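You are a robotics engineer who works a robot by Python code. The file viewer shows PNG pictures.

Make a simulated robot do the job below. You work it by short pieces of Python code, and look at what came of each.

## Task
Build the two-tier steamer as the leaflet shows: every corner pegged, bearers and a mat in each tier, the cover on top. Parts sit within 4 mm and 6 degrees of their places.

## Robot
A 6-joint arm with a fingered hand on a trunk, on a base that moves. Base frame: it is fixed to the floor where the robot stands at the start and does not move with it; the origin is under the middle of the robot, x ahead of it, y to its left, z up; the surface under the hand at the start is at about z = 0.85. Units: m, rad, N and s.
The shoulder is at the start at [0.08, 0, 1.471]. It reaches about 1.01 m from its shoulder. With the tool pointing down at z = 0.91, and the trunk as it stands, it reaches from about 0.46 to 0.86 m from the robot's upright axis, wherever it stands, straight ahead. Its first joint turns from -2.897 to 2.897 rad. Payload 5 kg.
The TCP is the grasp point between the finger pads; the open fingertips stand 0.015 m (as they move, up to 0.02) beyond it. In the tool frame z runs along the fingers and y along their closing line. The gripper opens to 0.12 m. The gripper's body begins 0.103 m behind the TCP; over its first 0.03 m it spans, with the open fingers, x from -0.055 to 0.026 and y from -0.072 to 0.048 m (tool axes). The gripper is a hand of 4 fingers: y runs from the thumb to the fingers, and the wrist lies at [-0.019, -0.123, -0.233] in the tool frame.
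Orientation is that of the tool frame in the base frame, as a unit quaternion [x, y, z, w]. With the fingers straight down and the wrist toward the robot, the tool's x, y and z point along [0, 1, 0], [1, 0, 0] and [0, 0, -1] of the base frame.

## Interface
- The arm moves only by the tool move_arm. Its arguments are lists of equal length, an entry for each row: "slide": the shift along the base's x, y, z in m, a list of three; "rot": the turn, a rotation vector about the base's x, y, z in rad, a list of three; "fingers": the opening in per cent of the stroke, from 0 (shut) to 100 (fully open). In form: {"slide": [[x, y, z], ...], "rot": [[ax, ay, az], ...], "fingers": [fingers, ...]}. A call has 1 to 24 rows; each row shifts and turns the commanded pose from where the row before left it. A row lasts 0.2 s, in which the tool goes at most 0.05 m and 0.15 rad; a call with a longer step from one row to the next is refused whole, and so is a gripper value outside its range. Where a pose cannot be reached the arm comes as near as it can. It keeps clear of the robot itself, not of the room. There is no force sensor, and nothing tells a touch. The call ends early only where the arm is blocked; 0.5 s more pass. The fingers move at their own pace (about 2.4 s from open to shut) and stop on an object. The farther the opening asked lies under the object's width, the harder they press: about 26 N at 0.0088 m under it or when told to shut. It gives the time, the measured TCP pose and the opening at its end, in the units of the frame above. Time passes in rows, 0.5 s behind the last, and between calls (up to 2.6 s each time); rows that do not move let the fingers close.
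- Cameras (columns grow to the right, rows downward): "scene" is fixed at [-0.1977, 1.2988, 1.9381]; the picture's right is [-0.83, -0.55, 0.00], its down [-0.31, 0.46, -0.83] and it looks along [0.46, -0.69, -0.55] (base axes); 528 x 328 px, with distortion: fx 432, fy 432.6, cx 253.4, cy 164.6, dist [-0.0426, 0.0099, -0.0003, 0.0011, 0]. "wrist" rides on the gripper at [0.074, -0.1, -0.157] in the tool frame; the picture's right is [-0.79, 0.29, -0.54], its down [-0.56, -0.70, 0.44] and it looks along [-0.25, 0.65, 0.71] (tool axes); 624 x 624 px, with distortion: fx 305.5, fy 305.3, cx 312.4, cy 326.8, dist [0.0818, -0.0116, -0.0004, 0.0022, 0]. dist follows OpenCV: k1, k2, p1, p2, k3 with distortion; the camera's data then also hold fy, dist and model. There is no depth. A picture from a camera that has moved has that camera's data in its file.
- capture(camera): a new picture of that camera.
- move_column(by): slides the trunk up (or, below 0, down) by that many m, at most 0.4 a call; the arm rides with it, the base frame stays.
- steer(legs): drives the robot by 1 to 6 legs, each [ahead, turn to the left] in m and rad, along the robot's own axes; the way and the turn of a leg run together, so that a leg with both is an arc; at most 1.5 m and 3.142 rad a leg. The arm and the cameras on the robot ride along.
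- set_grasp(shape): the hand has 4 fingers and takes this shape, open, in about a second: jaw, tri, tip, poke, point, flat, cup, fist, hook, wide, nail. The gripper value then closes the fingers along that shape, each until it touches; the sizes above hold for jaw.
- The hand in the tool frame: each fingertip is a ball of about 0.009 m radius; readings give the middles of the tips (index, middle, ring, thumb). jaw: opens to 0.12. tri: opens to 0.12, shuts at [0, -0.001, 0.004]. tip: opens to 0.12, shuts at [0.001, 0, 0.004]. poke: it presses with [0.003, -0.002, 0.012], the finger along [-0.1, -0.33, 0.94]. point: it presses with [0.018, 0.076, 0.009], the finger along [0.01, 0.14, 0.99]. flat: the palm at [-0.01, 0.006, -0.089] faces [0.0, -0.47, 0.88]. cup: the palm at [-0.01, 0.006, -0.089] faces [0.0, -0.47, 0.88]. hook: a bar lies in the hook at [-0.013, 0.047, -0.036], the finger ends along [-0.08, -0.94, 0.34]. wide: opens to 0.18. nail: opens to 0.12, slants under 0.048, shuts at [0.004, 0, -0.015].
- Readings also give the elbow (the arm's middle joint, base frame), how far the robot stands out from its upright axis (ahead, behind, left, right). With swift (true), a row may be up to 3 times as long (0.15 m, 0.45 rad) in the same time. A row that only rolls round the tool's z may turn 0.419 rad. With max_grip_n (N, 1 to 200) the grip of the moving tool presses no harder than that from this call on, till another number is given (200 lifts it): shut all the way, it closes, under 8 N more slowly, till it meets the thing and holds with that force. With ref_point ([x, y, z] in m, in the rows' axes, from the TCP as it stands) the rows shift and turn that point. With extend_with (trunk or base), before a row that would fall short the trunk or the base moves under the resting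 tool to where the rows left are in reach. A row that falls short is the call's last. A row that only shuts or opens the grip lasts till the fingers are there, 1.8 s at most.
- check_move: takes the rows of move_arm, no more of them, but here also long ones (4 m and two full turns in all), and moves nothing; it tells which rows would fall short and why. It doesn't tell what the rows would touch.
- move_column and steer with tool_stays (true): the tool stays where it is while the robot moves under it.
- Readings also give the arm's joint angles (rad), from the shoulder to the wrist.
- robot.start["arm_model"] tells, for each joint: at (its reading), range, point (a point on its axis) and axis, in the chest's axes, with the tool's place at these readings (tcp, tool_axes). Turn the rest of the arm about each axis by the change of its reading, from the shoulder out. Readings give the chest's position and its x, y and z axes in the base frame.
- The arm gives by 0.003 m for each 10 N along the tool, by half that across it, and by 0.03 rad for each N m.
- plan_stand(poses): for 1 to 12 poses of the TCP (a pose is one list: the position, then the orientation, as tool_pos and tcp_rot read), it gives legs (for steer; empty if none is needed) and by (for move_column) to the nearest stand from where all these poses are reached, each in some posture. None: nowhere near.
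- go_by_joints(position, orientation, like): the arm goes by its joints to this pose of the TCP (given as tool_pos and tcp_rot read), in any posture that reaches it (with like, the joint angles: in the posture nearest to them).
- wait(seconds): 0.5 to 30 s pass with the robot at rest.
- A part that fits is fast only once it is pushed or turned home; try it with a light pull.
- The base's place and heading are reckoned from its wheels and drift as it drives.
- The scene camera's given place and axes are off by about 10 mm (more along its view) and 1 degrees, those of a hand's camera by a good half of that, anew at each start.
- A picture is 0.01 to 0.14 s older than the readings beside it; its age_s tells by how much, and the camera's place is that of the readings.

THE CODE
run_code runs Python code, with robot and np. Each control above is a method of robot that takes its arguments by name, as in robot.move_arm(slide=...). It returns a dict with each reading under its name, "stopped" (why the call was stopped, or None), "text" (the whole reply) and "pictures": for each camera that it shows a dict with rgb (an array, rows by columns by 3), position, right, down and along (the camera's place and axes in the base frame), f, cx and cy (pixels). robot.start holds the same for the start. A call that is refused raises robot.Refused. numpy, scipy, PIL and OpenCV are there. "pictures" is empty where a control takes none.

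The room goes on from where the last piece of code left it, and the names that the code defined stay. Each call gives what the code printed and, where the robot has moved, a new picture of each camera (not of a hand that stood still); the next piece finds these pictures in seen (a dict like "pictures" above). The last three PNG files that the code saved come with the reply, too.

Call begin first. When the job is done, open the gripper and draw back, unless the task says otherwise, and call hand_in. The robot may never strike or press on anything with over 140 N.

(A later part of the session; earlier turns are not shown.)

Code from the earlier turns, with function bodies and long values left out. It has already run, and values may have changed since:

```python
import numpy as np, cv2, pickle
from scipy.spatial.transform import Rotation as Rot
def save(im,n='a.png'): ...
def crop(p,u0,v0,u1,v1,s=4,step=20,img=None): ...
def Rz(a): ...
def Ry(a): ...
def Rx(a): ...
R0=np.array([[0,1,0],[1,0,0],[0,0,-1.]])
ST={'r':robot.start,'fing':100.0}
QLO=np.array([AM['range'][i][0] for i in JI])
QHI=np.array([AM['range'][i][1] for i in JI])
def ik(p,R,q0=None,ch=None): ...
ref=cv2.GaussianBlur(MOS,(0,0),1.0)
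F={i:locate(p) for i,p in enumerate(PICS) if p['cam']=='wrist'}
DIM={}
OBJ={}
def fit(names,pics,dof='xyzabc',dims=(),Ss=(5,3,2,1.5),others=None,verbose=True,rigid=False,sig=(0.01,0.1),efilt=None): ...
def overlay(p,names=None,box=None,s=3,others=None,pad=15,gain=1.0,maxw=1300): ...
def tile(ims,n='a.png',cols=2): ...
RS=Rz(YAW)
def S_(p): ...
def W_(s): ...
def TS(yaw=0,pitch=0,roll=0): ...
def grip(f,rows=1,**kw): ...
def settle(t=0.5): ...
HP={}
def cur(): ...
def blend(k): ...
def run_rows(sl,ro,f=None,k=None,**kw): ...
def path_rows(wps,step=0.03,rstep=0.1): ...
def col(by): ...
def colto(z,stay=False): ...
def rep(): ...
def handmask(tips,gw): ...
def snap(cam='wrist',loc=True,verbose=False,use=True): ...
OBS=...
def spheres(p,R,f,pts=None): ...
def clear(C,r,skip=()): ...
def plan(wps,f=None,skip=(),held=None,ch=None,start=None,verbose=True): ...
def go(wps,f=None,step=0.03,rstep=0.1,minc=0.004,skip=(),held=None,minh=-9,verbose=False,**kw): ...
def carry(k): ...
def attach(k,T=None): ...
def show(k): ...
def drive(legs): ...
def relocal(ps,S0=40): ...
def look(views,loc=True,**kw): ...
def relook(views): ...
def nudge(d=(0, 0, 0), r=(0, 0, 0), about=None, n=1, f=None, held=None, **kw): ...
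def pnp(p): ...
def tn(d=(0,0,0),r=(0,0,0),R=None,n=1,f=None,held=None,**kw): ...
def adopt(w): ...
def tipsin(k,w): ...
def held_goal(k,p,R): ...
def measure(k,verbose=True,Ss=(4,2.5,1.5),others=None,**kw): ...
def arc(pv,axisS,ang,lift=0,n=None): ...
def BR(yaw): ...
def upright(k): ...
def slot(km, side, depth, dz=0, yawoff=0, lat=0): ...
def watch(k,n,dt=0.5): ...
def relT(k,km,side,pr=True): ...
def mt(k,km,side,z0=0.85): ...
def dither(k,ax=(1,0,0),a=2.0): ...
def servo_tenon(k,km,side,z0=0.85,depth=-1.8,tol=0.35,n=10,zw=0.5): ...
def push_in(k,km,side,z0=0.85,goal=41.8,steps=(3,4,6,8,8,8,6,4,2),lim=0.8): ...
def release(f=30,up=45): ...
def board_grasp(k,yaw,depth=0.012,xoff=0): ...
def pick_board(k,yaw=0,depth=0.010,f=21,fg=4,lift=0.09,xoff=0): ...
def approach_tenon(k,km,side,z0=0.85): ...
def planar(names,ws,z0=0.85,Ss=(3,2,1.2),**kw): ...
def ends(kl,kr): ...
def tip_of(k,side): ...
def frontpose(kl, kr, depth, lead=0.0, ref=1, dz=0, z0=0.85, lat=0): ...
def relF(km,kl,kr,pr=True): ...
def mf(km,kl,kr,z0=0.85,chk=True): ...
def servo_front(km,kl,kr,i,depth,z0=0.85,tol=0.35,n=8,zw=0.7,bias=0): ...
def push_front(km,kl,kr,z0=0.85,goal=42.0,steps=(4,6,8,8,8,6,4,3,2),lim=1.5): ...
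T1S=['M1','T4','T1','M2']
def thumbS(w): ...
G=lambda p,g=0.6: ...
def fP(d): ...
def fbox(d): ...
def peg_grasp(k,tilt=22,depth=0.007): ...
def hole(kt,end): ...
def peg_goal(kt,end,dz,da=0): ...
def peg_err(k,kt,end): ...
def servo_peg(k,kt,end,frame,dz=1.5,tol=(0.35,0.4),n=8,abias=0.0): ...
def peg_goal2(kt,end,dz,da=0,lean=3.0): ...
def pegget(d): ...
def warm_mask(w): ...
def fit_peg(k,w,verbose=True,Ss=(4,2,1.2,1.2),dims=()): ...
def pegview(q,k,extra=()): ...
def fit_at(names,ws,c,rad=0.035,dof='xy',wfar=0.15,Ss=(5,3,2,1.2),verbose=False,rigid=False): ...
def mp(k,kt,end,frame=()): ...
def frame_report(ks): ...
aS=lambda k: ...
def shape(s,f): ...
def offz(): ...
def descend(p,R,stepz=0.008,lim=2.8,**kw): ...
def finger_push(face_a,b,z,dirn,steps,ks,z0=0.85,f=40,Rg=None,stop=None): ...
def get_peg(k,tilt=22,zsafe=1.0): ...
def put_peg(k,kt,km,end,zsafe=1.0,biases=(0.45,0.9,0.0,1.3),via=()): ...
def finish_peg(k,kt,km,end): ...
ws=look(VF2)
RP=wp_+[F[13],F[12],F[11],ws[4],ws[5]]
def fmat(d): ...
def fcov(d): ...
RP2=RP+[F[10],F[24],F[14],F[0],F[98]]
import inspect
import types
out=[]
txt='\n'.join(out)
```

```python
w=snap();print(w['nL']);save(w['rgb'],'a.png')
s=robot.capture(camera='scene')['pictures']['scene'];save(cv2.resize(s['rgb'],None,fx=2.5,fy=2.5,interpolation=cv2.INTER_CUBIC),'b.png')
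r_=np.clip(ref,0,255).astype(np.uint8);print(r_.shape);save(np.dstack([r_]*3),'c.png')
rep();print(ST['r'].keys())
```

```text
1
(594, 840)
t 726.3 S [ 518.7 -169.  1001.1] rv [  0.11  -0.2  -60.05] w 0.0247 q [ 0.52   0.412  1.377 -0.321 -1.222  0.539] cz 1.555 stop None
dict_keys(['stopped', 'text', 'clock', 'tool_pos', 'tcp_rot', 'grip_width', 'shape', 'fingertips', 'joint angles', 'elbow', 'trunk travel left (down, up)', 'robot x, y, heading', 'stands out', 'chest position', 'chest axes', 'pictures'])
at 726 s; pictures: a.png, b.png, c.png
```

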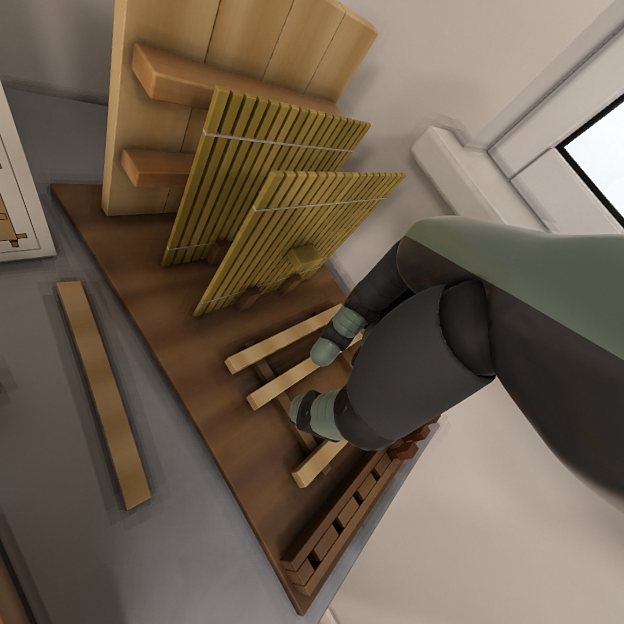

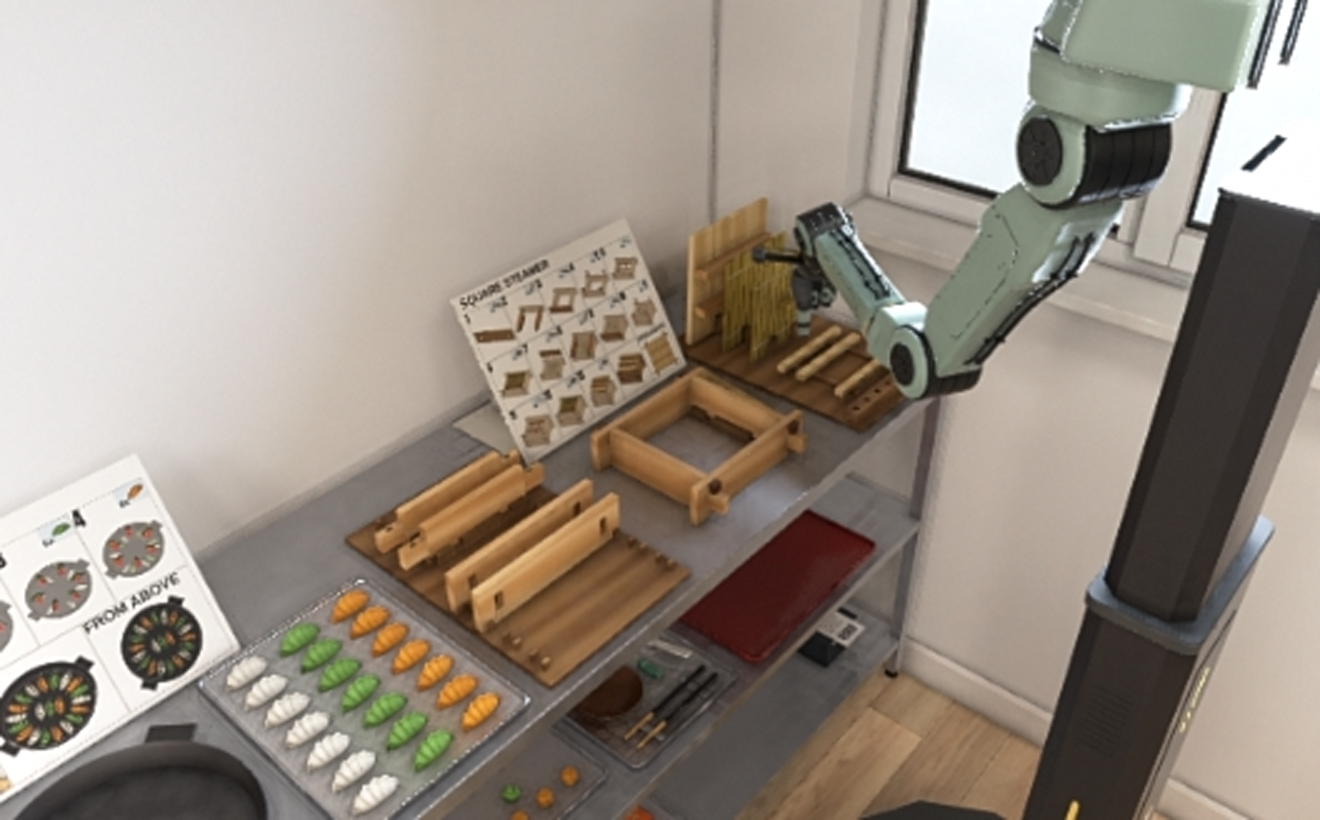

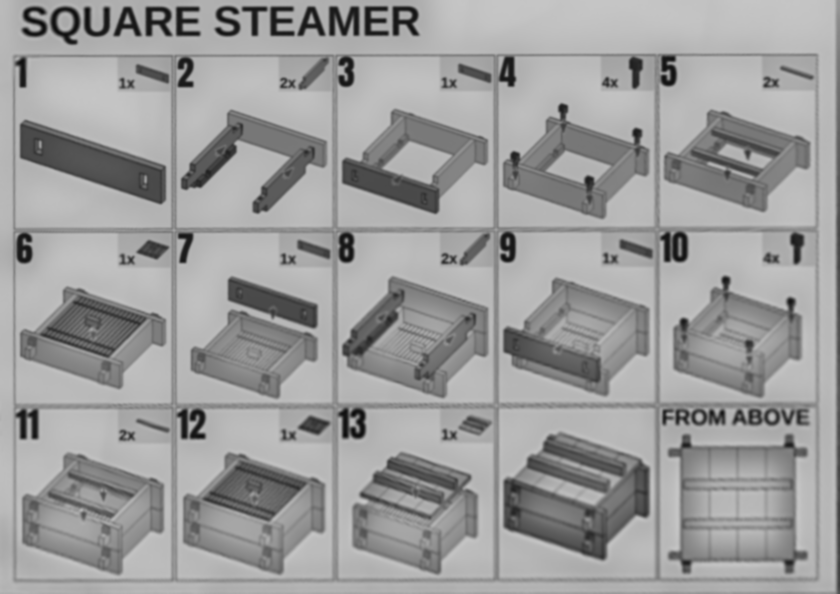

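```python
print(txt[txt.find('def pick_board'):])
print(HP)
Cs,rs=spheres(np.zeros(3),np.eye(3),14)[:2]
print(np.c_[Cs*1e3,rs*1e3].round(0))
import dis
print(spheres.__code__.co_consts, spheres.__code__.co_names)
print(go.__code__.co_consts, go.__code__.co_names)
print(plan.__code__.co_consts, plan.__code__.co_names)
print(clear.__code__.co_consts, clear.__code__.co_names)
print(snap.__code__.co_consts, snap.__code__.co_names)
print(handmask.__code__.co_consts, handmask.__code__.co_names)
```

```text
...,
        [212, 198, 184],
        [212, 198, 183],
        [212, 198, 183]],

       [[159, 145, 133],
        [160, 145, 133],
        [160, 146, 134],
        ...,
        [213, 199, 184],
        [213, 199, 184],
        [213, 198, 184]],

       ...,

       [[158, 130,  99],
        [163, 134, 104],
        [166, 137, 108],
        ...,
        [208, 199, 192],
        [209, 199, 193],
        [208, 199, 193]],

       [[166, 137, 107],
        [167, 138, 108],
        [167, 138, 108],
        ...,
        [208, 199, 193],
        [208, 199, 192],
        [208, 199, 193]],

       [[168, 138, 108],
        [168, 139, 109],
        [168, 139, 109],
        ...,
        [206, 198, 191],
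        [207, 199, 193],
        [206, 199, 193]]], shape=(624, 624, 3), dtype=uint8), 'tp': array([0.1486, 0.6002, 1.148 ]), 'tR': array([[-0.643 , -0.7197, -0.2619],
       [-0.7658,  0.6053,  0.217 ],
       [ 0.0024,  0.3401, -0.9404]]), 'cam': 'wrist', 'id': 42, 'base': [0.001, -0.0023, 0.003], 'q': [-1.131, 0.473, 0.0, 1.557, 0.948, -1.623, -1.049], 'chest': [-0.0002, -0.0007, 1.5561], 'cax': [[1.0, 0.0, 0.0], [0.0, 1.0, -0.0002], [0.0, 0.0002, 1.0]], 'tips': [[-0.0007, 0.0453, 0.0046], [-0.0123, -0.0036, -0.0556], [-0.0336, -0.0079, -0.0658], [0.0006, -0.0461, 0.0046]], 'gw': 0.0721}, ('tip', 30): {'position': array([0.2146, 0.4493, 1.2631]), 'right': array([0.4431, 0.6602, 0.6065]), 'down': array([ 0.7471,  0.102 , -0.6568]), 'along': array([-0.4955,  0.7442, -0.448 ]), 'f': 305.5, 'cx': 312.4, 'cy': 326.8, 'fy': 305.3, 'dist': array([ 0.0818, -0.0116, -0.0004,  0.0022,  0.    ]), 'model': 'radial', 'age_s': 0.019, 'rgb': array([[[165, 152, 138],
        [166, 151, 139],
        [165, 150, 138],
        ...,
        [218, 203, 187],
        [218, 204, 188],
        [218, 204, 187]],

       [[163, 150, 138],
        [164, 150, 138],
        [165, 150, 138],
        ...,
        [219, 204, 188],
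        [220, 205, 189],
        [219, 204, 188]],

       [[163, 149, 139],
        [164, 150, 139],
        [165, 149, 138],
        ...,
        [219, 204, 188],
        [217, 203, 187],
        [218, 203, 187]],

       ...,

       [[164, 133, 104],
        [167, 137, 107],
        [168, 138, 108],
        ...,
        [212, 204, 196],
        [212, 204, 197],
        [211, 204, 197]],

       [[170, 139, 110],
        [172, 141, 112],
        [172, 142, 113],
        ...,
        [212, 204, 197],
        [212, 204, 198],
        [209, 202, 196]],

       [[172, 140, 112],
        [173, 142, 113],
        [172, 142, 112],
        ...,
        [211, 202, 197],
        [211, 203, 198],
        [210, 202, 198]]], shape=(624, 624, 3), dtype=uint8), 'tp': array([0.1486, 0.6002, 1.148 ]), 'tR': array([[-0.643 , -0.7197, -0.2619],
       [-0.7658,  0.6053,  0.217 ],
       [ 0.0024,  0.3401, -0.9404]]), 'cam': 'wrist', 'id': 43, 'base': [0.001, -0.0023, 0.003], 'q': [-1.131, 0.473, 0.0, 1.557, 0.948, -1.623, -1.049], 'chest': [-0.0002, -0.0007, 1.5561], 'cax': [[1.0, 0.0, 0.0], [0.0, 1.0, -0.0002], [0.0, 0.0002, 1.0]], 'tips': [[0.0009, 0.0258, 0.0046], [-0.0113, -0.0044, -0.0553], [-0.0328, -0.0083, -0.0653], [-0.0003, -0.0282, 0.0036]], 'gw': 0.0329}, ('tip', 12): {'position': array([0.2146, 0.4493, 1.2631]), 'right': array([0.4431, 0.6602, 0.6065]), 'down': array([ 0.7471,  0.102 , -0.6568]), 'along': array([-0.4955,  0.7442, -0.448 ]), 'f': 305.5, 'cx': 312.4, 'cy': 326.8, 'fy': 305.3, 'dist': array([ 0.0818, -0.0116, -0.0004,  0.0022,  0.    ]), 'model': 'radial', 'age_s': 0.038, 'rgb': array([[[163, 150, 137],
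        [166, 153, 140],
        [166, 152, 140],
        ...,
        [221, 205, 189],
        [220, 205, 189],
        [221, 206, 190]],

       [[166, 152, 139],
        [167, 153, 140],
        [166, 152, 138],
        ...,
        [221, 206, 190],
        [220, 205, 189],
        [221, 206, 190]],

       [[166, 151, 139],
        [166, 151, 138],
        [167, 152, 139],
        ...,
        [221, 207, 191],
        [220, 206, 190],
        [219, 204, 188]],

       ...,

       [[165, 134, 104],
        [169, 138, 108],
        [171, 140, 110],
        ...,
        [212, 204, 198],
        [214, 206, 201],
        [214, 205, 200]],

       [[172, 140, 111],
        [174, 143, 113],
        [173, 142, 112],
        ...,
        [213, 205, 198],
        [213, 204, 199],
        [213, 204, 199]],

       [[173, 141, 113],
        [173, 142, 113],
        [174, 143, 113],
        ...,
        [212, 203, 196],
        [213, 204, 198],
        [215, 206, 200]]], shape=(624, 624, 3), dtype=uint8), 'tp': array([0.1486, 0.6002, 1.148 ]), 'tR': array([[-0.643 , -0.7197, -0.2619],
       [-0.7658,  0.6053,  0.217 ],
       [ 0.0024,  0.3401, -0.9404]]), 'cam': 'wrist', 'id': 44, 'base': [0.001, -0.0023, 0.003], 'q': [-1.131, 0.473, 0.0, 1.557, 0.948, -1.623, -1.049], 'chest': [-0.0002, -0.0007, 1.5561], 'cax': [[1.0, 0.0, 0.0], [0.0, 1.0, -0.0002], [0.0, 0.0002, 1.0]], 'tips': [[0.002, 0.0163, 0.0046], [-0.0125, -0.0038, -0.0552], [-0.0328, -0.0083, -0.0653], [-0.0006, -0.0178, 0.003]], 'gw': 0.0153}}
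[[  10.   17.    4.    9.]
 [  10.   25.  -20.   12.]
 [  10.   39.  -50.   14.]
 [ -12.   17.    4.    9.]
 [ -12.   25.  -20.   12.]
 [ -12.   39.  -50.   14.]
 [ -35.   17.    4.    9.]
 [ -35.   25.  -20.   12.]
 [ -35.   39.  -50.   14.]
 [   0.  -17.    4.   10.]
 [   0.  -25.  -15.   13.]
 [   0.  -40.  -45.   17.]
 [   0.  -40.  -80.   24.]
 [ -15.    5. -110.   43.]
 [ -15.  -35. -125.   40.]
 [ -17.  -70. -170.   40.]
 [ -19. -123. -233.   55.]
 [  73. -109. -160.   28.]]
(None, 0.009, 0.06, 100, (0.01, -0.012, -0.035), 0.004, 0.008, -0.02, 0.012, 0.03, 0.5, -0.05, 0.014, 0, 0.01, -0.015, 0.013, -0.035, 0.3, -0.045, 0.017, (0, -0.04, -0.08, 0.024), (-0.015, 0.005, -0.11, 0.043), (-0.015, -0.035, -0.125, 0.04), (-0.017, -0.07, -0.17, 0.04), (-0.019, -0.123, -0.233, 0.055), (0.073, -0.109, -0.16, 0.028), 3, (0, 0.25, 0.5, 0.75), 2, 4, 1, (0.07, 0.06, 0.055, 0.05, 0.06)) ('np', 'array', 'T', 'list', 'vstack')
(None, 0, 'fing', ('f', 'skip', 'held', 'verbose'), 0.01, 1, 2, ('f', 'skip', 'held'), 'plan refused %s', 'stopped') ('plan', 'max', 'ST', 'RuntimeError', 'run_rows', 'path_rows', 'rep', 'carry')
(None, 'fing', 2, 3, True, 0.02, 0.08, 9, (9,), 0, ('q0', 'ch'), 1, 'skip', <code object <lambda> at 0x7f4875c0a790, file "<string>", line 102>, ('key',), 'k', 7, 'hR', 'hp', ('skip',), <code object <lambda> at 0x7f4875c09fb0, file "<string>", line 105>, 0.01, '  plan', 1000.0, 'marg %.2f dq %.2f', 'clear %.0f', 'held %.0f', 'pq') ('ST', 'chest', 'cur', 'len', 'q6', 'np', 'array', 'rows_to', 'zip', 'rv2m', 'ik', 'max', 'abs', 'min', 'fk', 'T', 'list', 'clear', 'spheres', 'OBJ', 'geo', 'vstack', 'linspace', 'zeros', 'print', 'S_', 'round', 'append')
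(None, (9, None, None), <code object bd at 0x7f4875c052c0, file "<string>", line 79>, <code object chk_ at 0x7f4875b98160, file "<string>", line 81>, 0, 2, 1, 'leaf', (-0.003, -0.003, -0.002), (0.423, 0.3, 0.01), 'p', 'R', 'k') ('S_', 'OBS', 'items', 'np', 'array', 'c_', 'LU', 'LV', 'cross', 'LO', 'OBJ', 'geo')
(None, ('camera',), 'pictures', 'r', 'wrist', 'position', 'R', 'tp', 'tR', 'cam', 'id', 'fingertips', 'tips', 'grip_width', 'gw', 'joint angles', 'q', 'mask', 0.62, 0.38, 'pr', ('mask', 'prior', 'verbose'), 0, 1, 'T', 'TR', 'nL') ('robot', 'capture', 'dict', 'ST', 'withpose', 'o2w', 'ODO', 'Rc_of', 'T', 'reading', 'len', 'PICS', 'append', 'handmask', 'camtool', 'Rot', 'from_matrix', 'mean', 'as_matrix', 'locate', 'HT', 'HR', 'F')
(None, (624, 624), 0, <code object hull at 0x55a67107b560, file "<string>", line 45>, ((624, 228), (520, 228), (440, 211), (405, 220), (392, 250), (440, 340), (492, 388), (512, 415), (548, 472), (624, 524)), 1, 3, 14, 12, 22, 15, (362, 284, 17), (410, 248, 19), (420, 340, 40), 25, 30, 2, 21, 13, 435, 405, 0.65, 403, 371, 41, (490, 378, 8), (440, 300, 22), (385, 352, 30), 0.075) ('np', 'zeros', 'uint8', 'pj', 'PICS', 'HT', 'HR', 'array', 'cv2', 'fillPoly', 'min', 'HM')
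at 726 s; pictures: none, as the robot has not moved
```

```python
for k in ['cover','mat1','mat2','bearers']: OBS.pop(k,None)
print(np.round(QLO,2),np.round(QHI,2))
for nm,p,R in [('pickB1',[0.446,-0.282,0.88],TS(0,7)),('pickB2',[0.53,-0.282,0.88],TS(0,-6)),('front',[0.4875,0.1,0.872],TS(0,16)),('frontHi',[0.4875,0.1,0.96],TS(0,16)),('front2',[0.4875,0.1,0.94],TS(0,16)),('front2Hi',[0.4875,0.1,1.03],TS(0,16)),('back',[0.5875,0.1,0.872],TS(0,-13))]:
    q,m=ik(W_(p),R);print(nm,q.round(2),round(m,2))
shape('tri',22)
def bearer_grasp(k,pitch,dz=0.0005):
    o=OBJ[k];y=np.degrees(np.arctan2(*S_(o['R'][:,0])[[1,0]]));y=(y%180)-90
    R=RS@Rz(y)@Ry(pitch)@R0
    return o['p']+o['R']@[0,0,0.0055+dz]-R@[0,0,0.004],R
gp,Rg=bearer_grasp('B1',7)
go([(gp+[0,0,0.10],Rg),(gp+[0,0,0.035],Rg)],verbose=True);settle();w=snap();print(w['nL'],w['tips']);adopt(w)
fit(['B1'],[w],dof='xyc',Ss=(4,2,1.5));show('B1')
save(overlay(w,['B1','B2','B3','rail'],s=3,gain=1.3))
```

```text
[-2.86 -1.15  0.03 -2.86 -2.01 -3.  ] [2.86 2.16 2.57 2.86 2.01 3.  ]
pickB1 [ 0.92  0.78  0.43  0.49 -0.93 -1.16] -9
pickB2 [ 0.88  0.8   0.35  0.71 -0.77 -1.27] -9
front [ 0.25  0.24  1.33  0.1  -1.22 -0.28] 0.79
frontHi [ 0.25  0.24  1.58  0.09 -1.47 -0.25] 0.54
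front2 [ 0.25  0.24  1.53  0.09 -1.42 -0.26] 0.59
front2Hi [ 0.25  0.28  1.74  0.09 -1.66 -0.23] 0.34
back [ 0.26  0.22  1.18  0.38 -0.58 -0.5 ] 1.14
  plan [ 446. -282.  980.] marg 0.74 dq 0.11 clear 61 ('P5', 9)
  plan [ 446. -282.  915.] marg 0.48 dq 0.12 clear 17 ('P5', 10)
8 [[0.011, 0.0228, 0.0045], [-0.011, 0.022, 0.0051], [-0.0331, -0.0076, -0.0648], [0.0001, -0.0239, 0.0024]]
fit n 70 med 0.063 inl 1.0 sd [0.13 0.17 0.13]
  B1 S [ 445.8 -282.3  870.3] zyx [90.07  0.    0.  ]
  B1 S [ 445.8 -282.3  870.3] zyx [90.07  0.    0.  ]
at 733 s; pictures: scene, wrist, a.png
```

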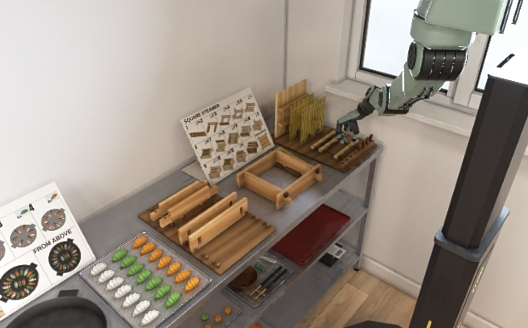

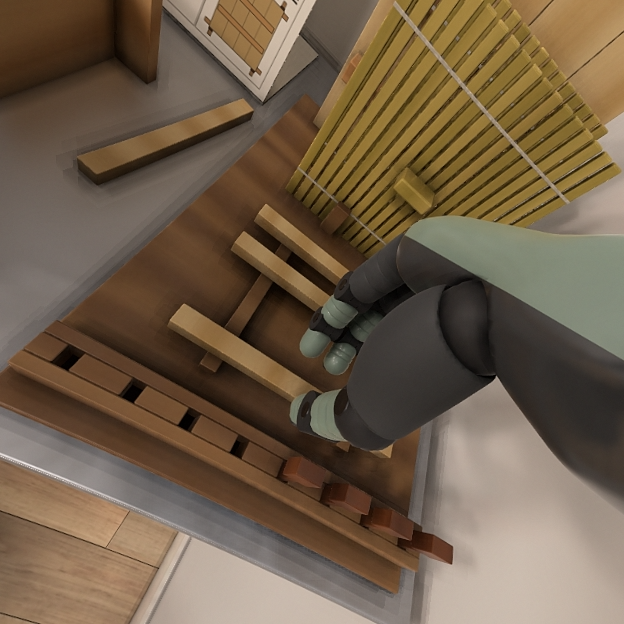

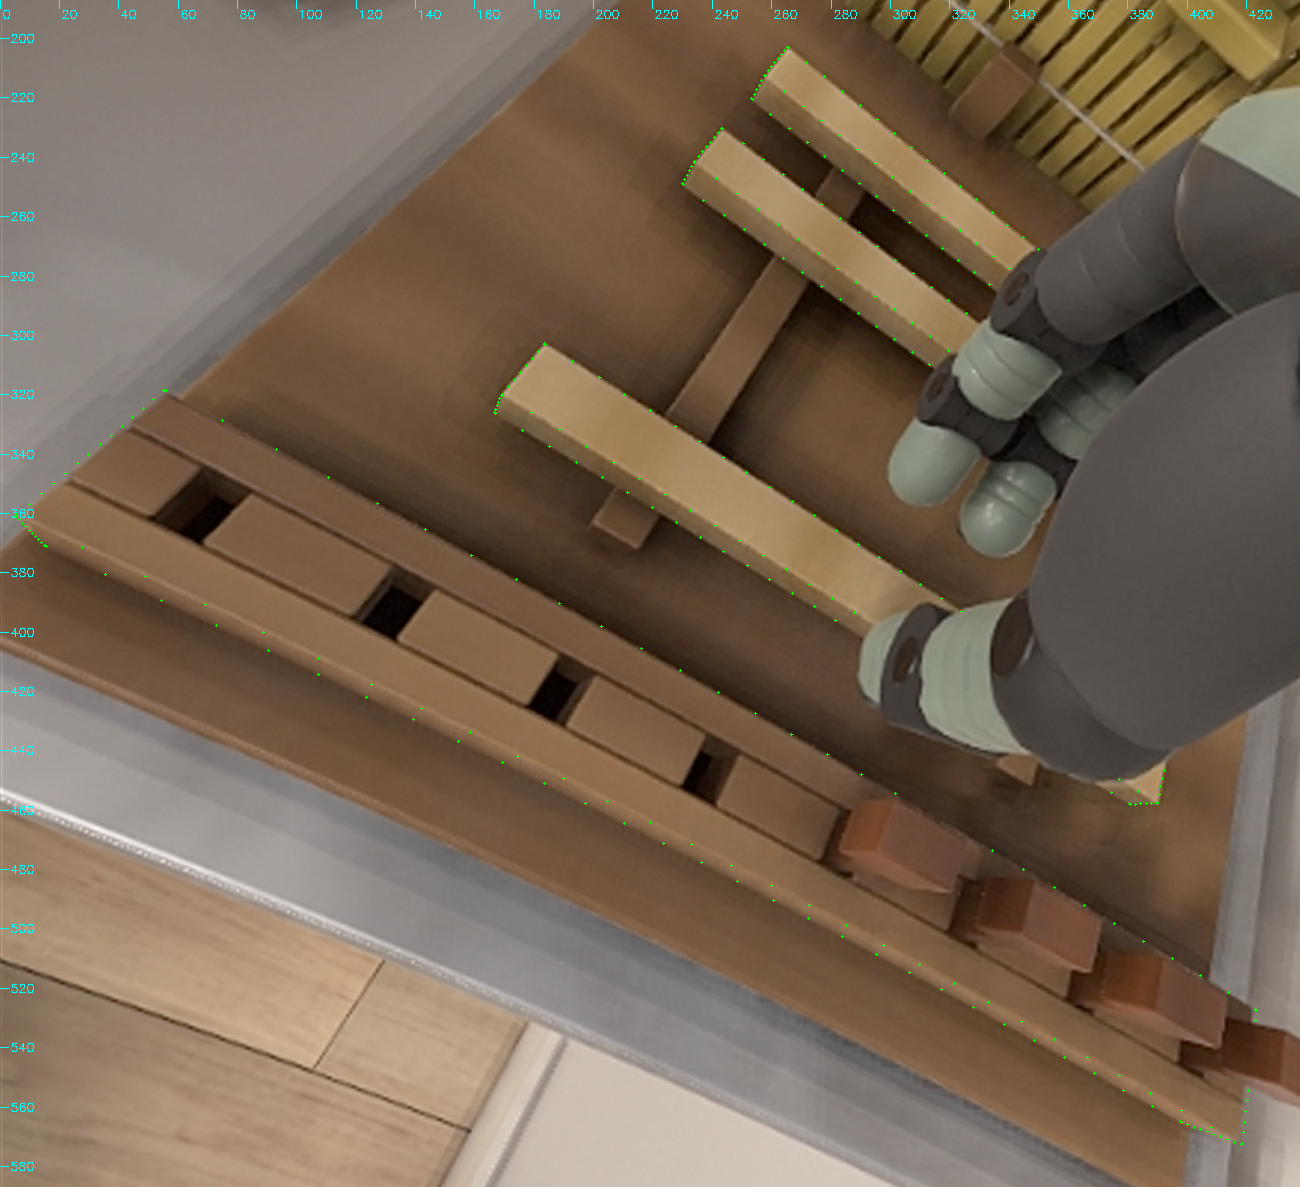

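```python
nudge((0,0,30),n=2);colto(1.49,stay=True);rep()
gp,Rg=bearer_grasp('B1',6,dz=0.0)
go([(gp+[0,0,0.03],Rg)],verbose=True);settle();w=snap();adopt(w);fit(['B1'],[w],dof='xyc',Ss=(4,2,1.5))
gp,Rg=bearer_grasp('B1',6,dz=0.0)
plan([(gp,Rg)],skip=['B1'])
```

```text
t 735.8 S [ 444.2 -281.5  944.8] rv [-0.09  7.01  0.16] w 0.0253 q [ 0.916  0.675  0.99   0.422 -1.353 -0.958] cz 1.4906 stop None
  plan [ 446. -282.  910.] marg 0.71 dq 0.06 clear 13 ('P5', 10)
fit n 72 med 0.047 inl 0.99 sd [0.12 0.18 0.12]
  B1 S [ 445.4 -282.3  870.3] zyx [90.02  0.    0.  ]
  plan [ 446. -282.  880.] marg 0.71 dq 0.07 clear 4 ('P5', 11)
at 737 s; pictures: scene, wrist
```

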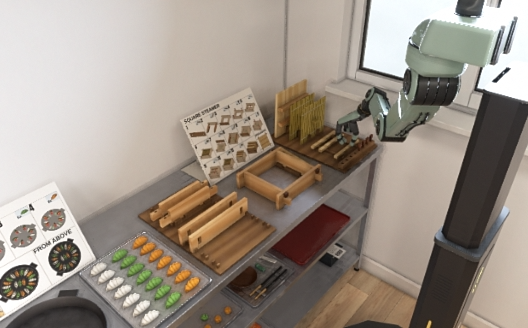

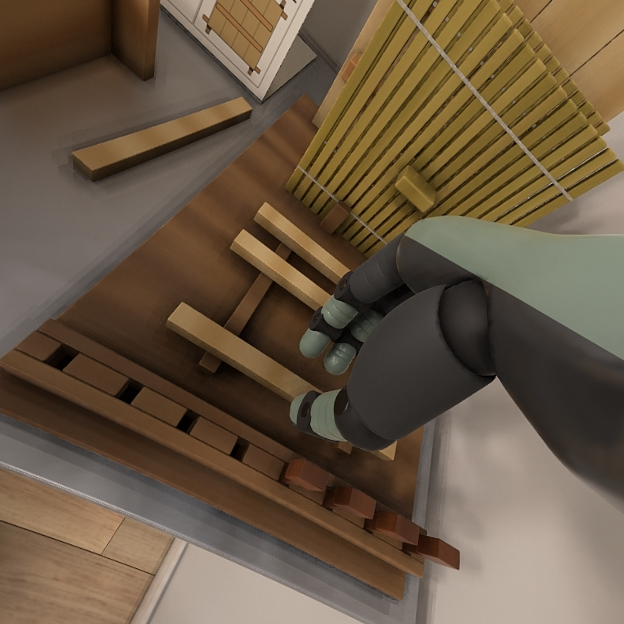

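```python
gp=gp+W_([0,0.004,0])
descend(gp,Rg,stepz=0.01);settle();w=snap();tipsin('B1',w)
grip(6);grip(6,3);settle();w=snap();attach('B1',(w['T'],w['TR']));adopt(w);tipsin('B1',w);print(w['gw'])
nudge((0,0,20),n=4,held='B1');w=measure('B1');tipsin('B1',w)
save(overlay(w,['B1'],s=4,gain=1.3))
```

```text
tips in B1 [array([ 15.1, -22.8,   3.5]), array([ -6.9, -21.9,   2.9]), array([-29.2,   0.4,  75.4]), array([ 4.2, 23.5, 10.3])]
tips in B1 [array([ 14.8, -12.4,   3.4]), array([ -7.9, -14.5,   3.7]), array([-28.5,  -3.7,  89. ]), array([ 3.7, 15.8,  8.9])]
0.0113
fit n 72 med 0.051 inl 0.99 sd [0.48 0.15 0.91 0.62 1.52 0.35]
  B1 S [ 443.3 -283.1  890.6] zyx [92.32 -0.81  2.82]
  nL 6 in-hand change [-0.2 -1.7 -0.7] [ 2.84  0.46 -2.38]
tips in B1 [array([ 14.5, -14.5,   3.1]), array([ -8.3, -15.7,   3.7]), array([-27.4,   0.2,  88.6]), array([ 4.5, 14.4,  7.3])]
at 745 s; pictures: scene, wrist, a.png
```

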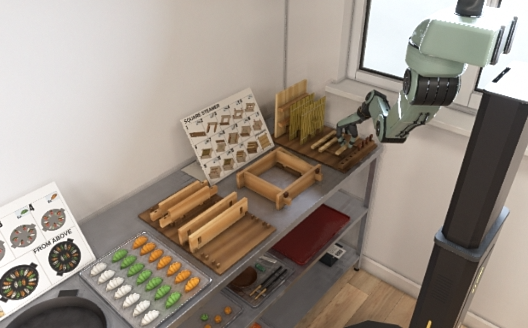

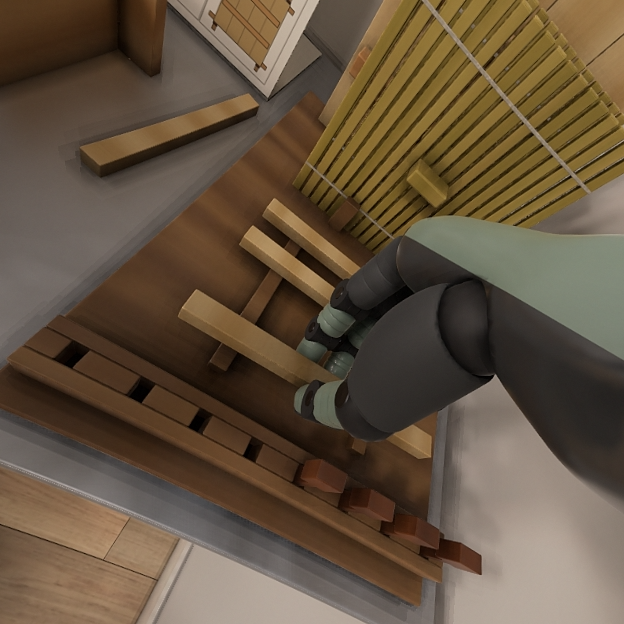

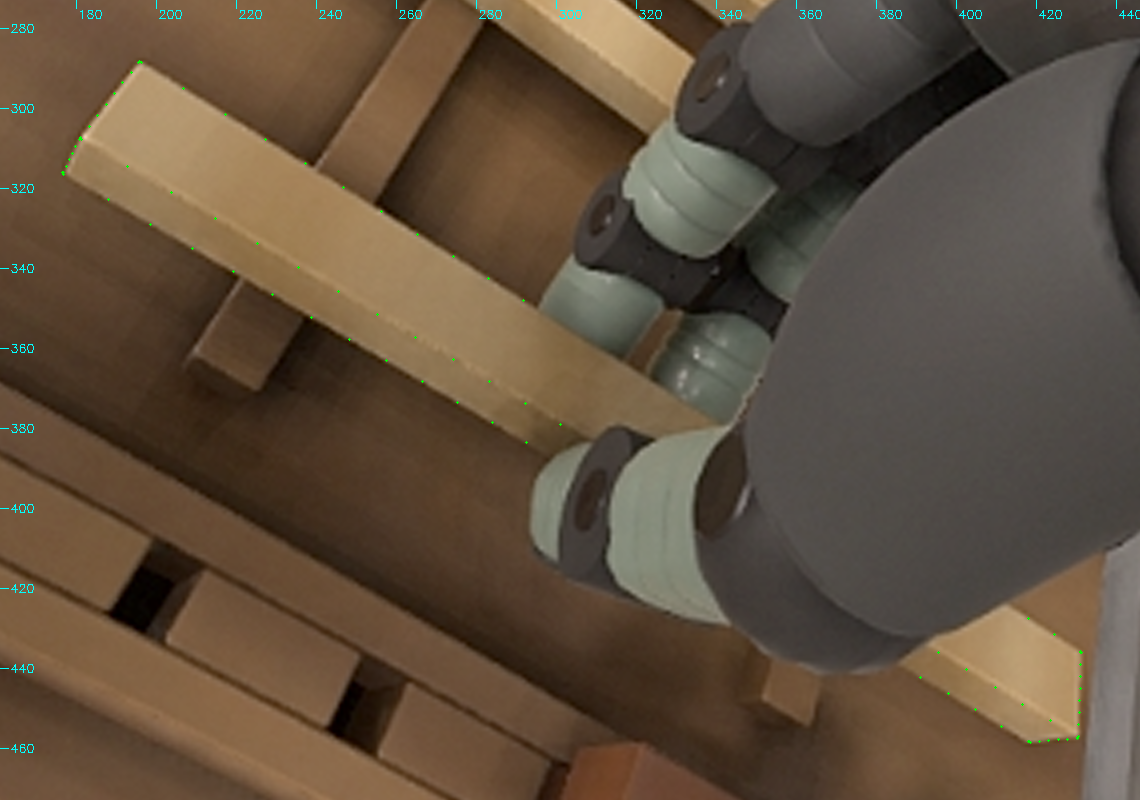

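```python
def notch(kt,end):
    o=OBJ[kt];s=end*np.sign(S_(o['R'][:,0])[0]);return o['p']+o['R']@[s*0.05,0.0069,0.009]
def bearer_goal(k,kl,kr,end,dz,roll=0,da=0):
    l,r=notch(kl,end),notch(kr,end);x=(l-r)/np.linalg.norm(l-r);y=np.cross([0,0,1],x);y/=np.linalg.norm(y)
    R=np.c_[x,y,np.cross(x,y)]@Rx(roll)
    if OBJ[k]['R'][:,0]@x<0:R=R@Rz(180)
    return (l+r)/2+[0,0,dz]-y*da,R
def relB(k,kl,kr,end,pr=True):
    g,Rg=bearer_goal(k,kl,kr,end,0);o=OBJ[k];s=np.sign(S_(o['R'][:,0])[1]);h=DIM['B']['L']/2
    eL=S_(o['p']+o['R']@[s*h,0,0]-notch(kl,end))*1e3;eR=S_(o['p']+o['R']@[-s*h,0,0]-notch(kr,end))*1e3
    an=Rot.from_matrix(Rg.T@o['R']).as_euler('xyz',degrees=True)
    if pr:print('  left',eL.round(2),'right',eR.round(2),'roll/tilt/yaw',an.round(2))
    return eL,eR,an
def hpitch(R): return np.degrees(np.arcsin(-S_(R[:,2])[0]))
nudge((0,0,90),n=4,held='B1')
pg,Rg=held_goal('B1',*bearer_goal('B1','T4','T1',-1,0.12,roll=10));print(hpitch(Rg))
p,R=cur()
go([(np.r_[p[:2],pg[2]+0.01],None),(pg,Rg)],held='B1',verbose=True)
w=measure('B1');planar(T1S,[w],0.85);relB('B1','T4','T1',-1)
save(overlay(w,T1S+['B1'],s=2,gain=1.5))
```

```text
13.070999815244782
  plan [ 445. -279.  998.] marg 0.52 dq 0.02 clear 79 ('P5', 9) held 47 sill
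  plan [491. 105. 988.] marg 0.33 dq 0.07 clear 56 ('T1', 6) held 59 T4
fit n 71 med 0.064 inl 0.96 sd [0.45 0.21 1.08 0.8  1.77 0.32]
  B1 S [486.7 102.6 978.5] zyx [89.74  0.46 14.86]
  nL 126 in-hand change [-0.  -0.   0.6] [ 5.   -0.71  0.2 ]
fit n 588 med 0.098 inl 0.96 sd [0.4  0.16 0.28]
  M1 S [643.4  99.5 850. ] zyx [89.79  0.    0.  ]
  T4 S [537.4 205.4 850. ] zyx [179.7   0.    0. ]
  T1 S [536.3  -4.8 850. ] zyx [-0.71  0.    0.  ]
  M2 S [432.3 101.4 850. ] zyx [89.7  0.   0. ]
  left [ -0.2    0.64 118.74] right [ -0.08   3.12 120.28] roll/tilt/yaw [14.86  0.46  0.03]
at 750 s; pictures: scene, wrist, a.png
```

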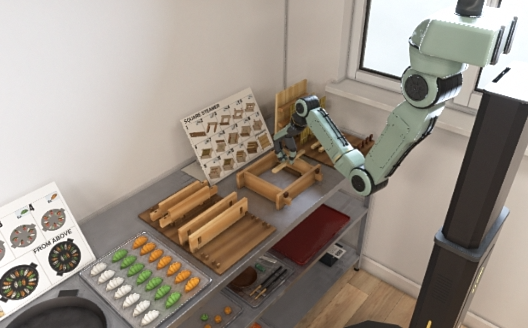

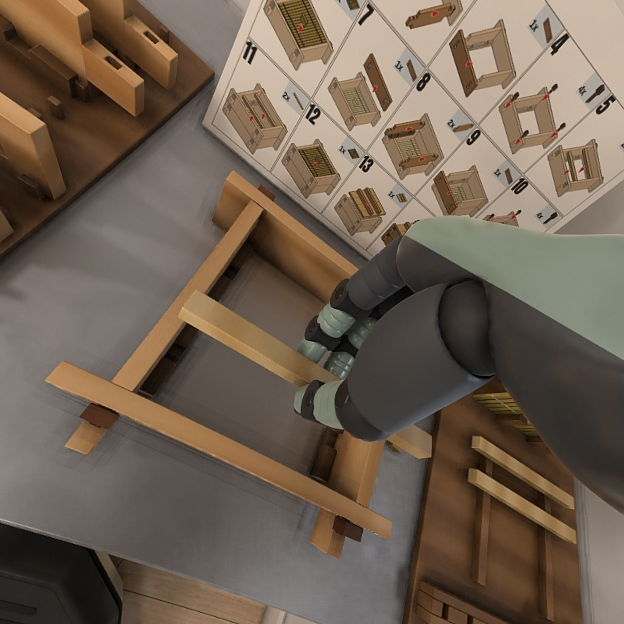

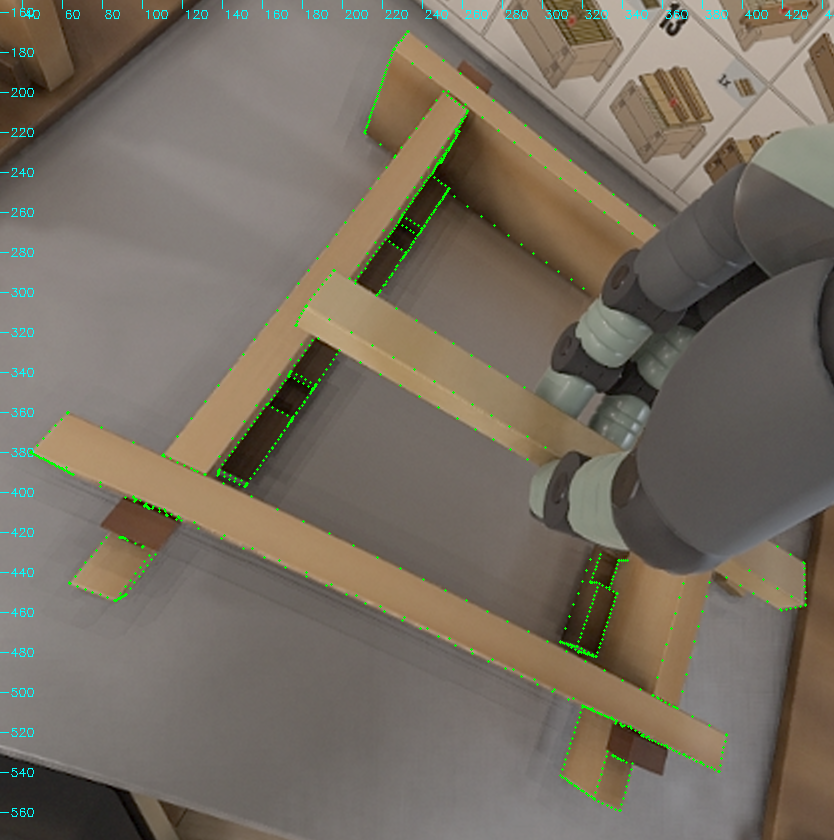

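```python
def mb(k,ks,end,z0=0.85,pr=True,ref=True):
    w=measure(k,verbose=False,sig=(0.002,0.02))
    b={n:OBJ[n]['p'].copy() for n in ks}
    if ref:fit(ks,[w],dof='xyc',rigid=True,Ss=(4,2,1.2),verbose=False)
    if pr:print('nL',w['nL'],'frame d',(S_(OBJ[ks[3]]['p']-b[ks[3]])*1e3).round(2),end='')
    return (w,)+relB(k,ks[1],ks[2],end,pr)
def servoB(k,ks,end,dz,z0=0.85,da=0.0,tol=0.4,n=5):
    for i in range(n):
        w,eL,eR,an=mb(k,ks,end,z0);e=(eL+eR)/2-[da,0,dz];yaw=np.degrees((eL[0]-eR[0])/194);tl=np.degrees((eL[2]-eR[2])/194)
        if abs(e[0])<tol and abs(e[1])<tol and abs(e[2])<1.2 and abs(yaw)<0.25 and abs(tl)<0.9:return True,w
        d=-0.9*e;d[np.abs(e)<[tol,tol,0.7]]=0
        nudge(d,(-tl*0.8 if abs(tl)>0.6 else 0,0,yaw*0.9 if abs(yaw)>0.2 else 0),about=OBJ[k]['p'],held=k,n=2)
    return False,w
for roll in (13,15,17):
    pg,Rg=held_goal('B1',*bearer_goal('B1','T4','T1',-1,0.004,roll=roll));print(hpitch(Rg),clear(*spheres(pg,Rg,14)[:2],skip=['B1']))
go([held_goal('B1',*bearer_goal('B1','T4','T1',-1,0.068,roll=15))],held='B1',step=0.012,verbose=True)
ok,w=servoB('B1',T1S,-1,66);print(ok)
save(overlay(w,T1S+['B1'],s=3,gain=1.5,box=(120,240,460,520)))
```

```text
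11.050082676001995 (np.float64(0.003882874220676527), 'M2', 11)
13.05003935173992 (np.float64(0.006208265219611358), 'M2', 11)
15.049994241667232 (np.float64(0.005715575302841289), 'table', 0)
  plan [490. 105. 936.] marg 0.38 dq 0.05 clear 32 ('M2', 9) held 6 T4
nL 95 frame d [ 0.04 -0.05  0.  ]  left [-0.2  -1.78 67.39] right [ 0.14  0.7  67.46] roll/tilt/yaw [15.49  0.02  0.1 ]
nL 95 frame d [-0.07  0.15  0.  ]  left [ 0.62 -1.28 66.69] right [ 0.89  1.2  66.84] roll/tilt/yaw [15.68  0.04  0.08]
nL 95 frame d [ 0.03 -0.09  0.  ]  left [-0.79 -1.17 66.41] right [-0.42  1.3  66.12] roll/tilt/yaw [15.76 -0.09  0.11]
nL 94 frame d [-0.01  0.09  0.  ]  left [-0.1  -2.02 66.48] right [ 0.3   0.46 66.33] roll/tilt/yaw [15.84 -0.04  0.11]
nL 95 frame d [0. 0. 0.]  left [ 0.03 -1.21 66.2 ] right [ 0.34  1.27 66.25] roll/tilt/yaw [15.88  0.01  0.09]
True
at 756 s; pictures: scene, wrist, a.png
```

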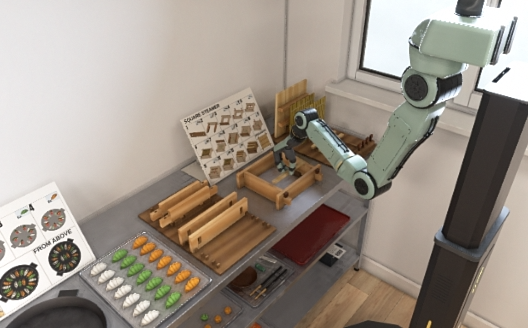

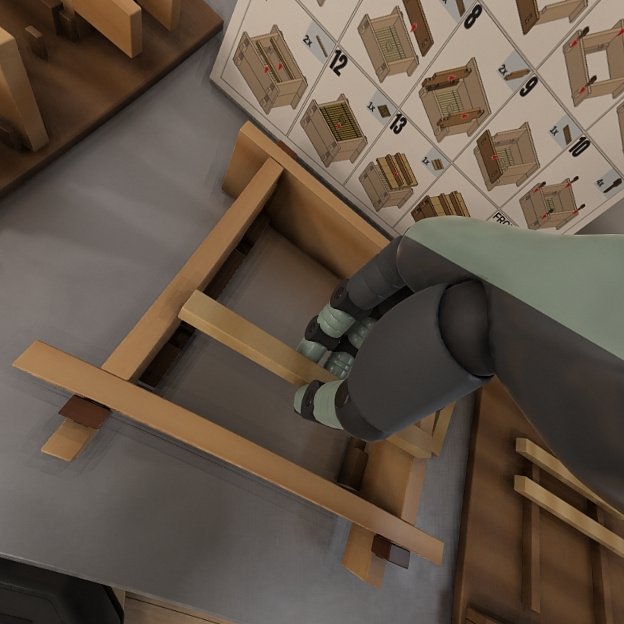

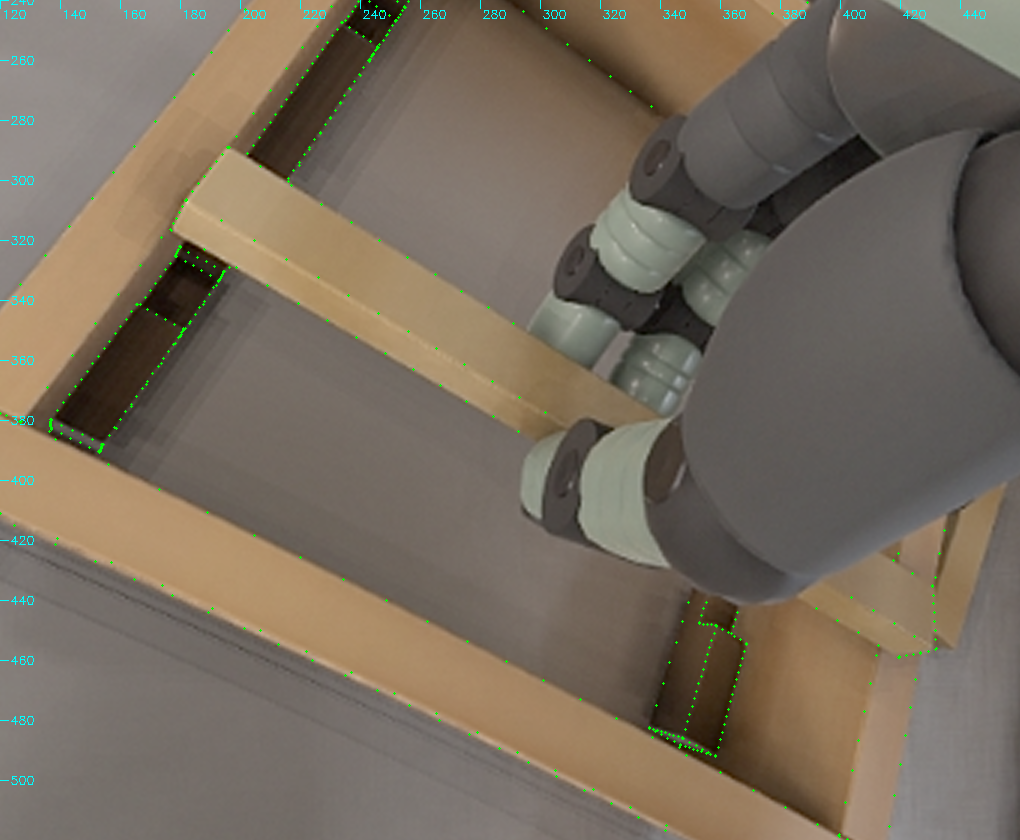

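```python
for dz in (4,5,12,15,15):
    nudge((0,0,-dz),held='B1',n=max(2,int(dz/4)));w,eL,eR,an=mb('B1',T1S,-1)
    if abs(an[1])>1.2:print('tilted');break
    e=(eL+eR)/2
    if abs(e[1])>0.6:nudge((0,-e[1]*0.8,0),held='B1')
else:
    nudge((0,0,0),(0,-2,0),about=OBJ['B1']['p'],held='B1')
    ok,w=servoB('B1',T1S,-1,13,da=-0.2);print(ok)
tile([overlay(w,T1S+['B1'],s=6,gain=2,box=(140,270,240,360)),overlay(w,T1S+['B1'],s=6,gain=2,box=(360,400,460,490)),crop(w,140,270,240,360,s=6,img=G(w)),crop(w,360,400,460,490,s=6,img=G(w))])
```

```text
nL 91 frame d [-0.02 -0.06  0.  ]  left [-0.12 -0.93 62.34] right [ 0.26  1.55 62.07] roll/tilt/yaw [16.03 -0.08  0.11]
nL 89 frame d [ 0.03 -0.02  0.  ]  left [ 0.01 -1.07 57.42] right [ 0.48  1.4  56.99] roll/tilt/yaw [16.22 -0.13  0.13]
nL 83 frame d [ 0.01 -0.03  0.  ]  left [ 0.43 -1.62 46.31] right [ 1.25  0.86 44.61] roll/tilt/yaw [10.58 -0.5   0.24]
nL 78 frame d [0.   0.06 0.  ]  left [ 0.81 -1.27 31.  ] right [ 1.3   1.21 30.06] roll/tilt/yaw [10.75 -0.28  0.14]
nL 66 frame d [-0.11 -0.21  0.  ]  left [-0.04 -1.33 15.85] right [ 0.58  1.15 14.49] roll/tilt/yaw [11.78 -0.4   0.18]
nL 76 frame d [-0.    0.12  0.  ]  left [-0.33 -1.33 15.88] right [ 0.37  1.15 14.95] roll/tilt/yaw [ 9.93 -0.28  0.2 ]
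nL 73 frame d [-0.04  0.01  0.  ]  left [-0.1  -1.41 13.55] right [ 0.59  1.07 12.66] roll/tilt/yaw [10.01 -0.26  0.2 ]
nL 73 frame d [0.04 0.02 0.  ]  left [ 0.68 -1.34 13.44] right [-0.27  1.15 12.38] roll/tilt/yaw [10.08 -0.31 -0.28]
nL 73 frame d [ 0.01 -0.    0.  ]  left [ 0.68 -1.37 13.52] right [-0.24  1.12 12.31] roll/tilt/yaw [10.18 -0.36 -0.28]
nL 72 frame d [ 0.   -0.06  0.  ]  left [-0.69 -0.46 13.13] right [-0.12  2.02 12.41] roll/tilt/yaw [10.15 -0.21  0.17]
False
at 769 s; pictures: scene, wrist, a.png
```

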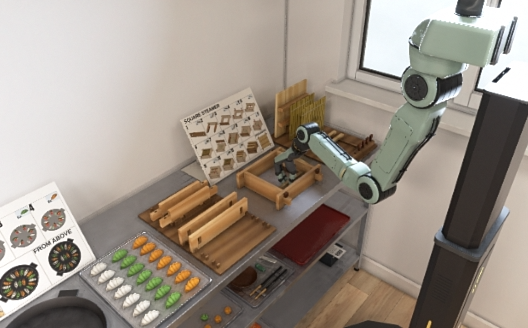

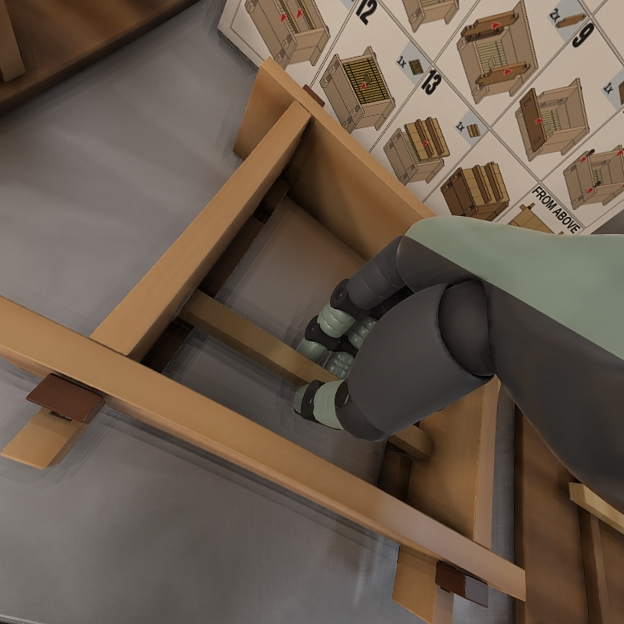

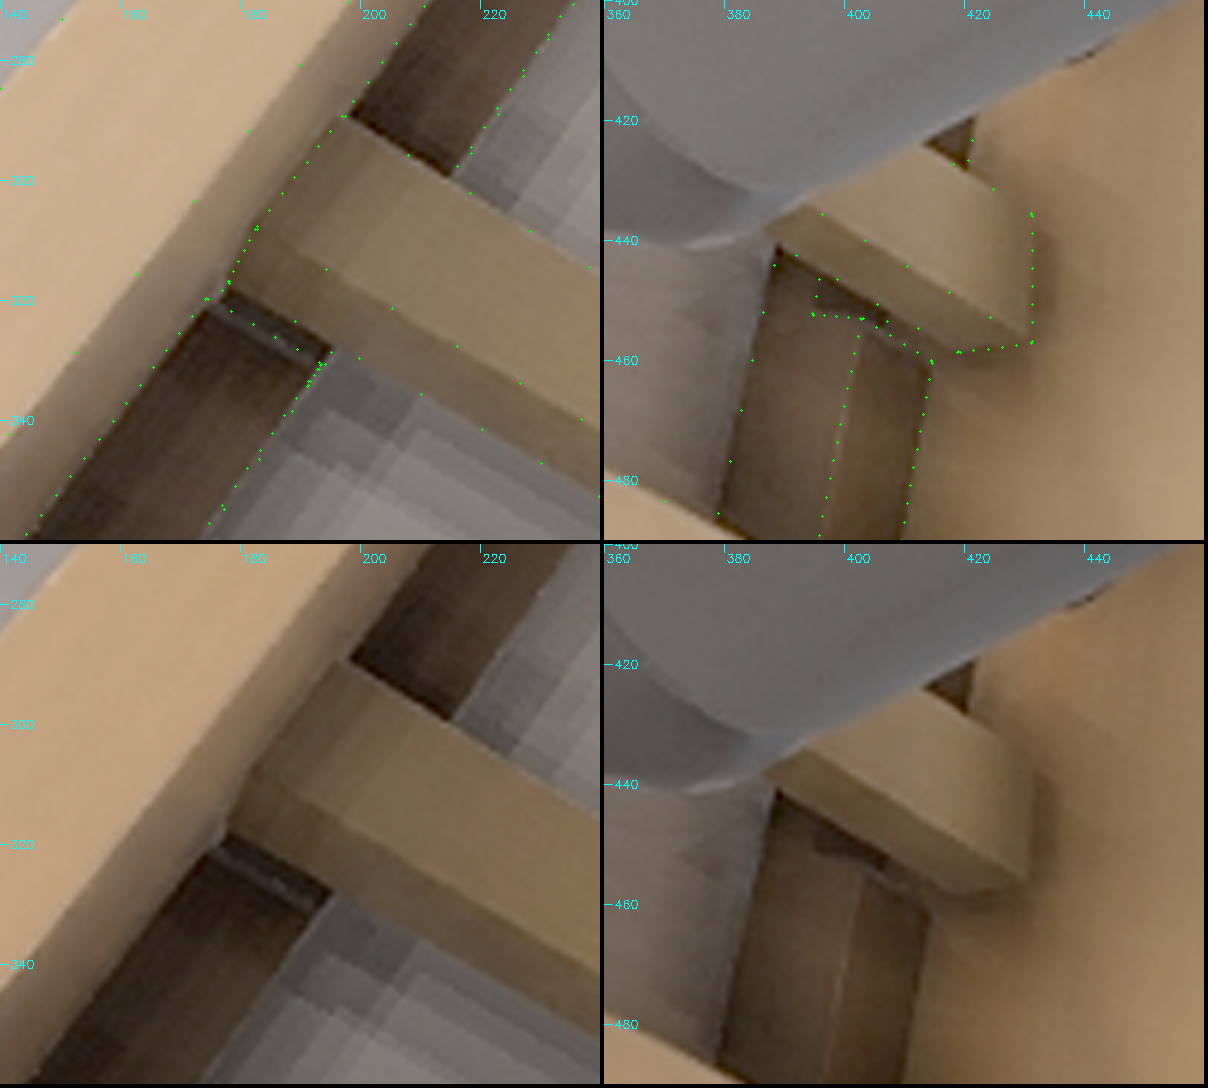

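```python
nudge((0.3,-0.5,-2),held='B1',n=2);w,eL,eR,an=mb('B1',T1S,-1)
for dz in (2,2,2,1.5):
    nudge((0,0,-dz),held='B1',n=2);w,eL,eR,an=mb('B1',T1S,-1);print('     offz',offz().round(1))
    if abs(an[1])>1.2:print('tilted');break
def endsB(w,ks): tile([overlay(w,ks,s=6,gain=2,box=(140,270,240,360)),overlay(w,ks,s=6,gain=2,box=(360,400,460,490)),crop(w,140,270,240,360,s=6,img=G(w)),crop(w,360,400,460,490,s=6,img=G(w))])
endsB(w,T1S+['B1'])
```

```text
nL 70 frame d [ 0.01 -0.09  0.  ]  left [-0.29 -1.99 11.32] right [-0.87  0.5  12.43] roll/tilt/yaw [10.12  0.33 -0.17]
nL 66 frame d [-0.03  0.03  0.  ]  left [-0.41 -2.1   8.87] right [-0.72  0.4  11.44] roll/tilt/yaw [10.09  0.76 -0.1 ]
     offz [-0.2 -0.3  0.1]
nL 65 frame d [ 0.   -0.02  0.  ]  left [ 0.06 -2.18  6.36] right [-2.27  0.41 12.16] roll/tilt/yaw [10.04  1.72 -0.69]
     offz [-0.5  0.   1.2]
tilted
at 773 s; pictures: scene, wrist, a.png
```

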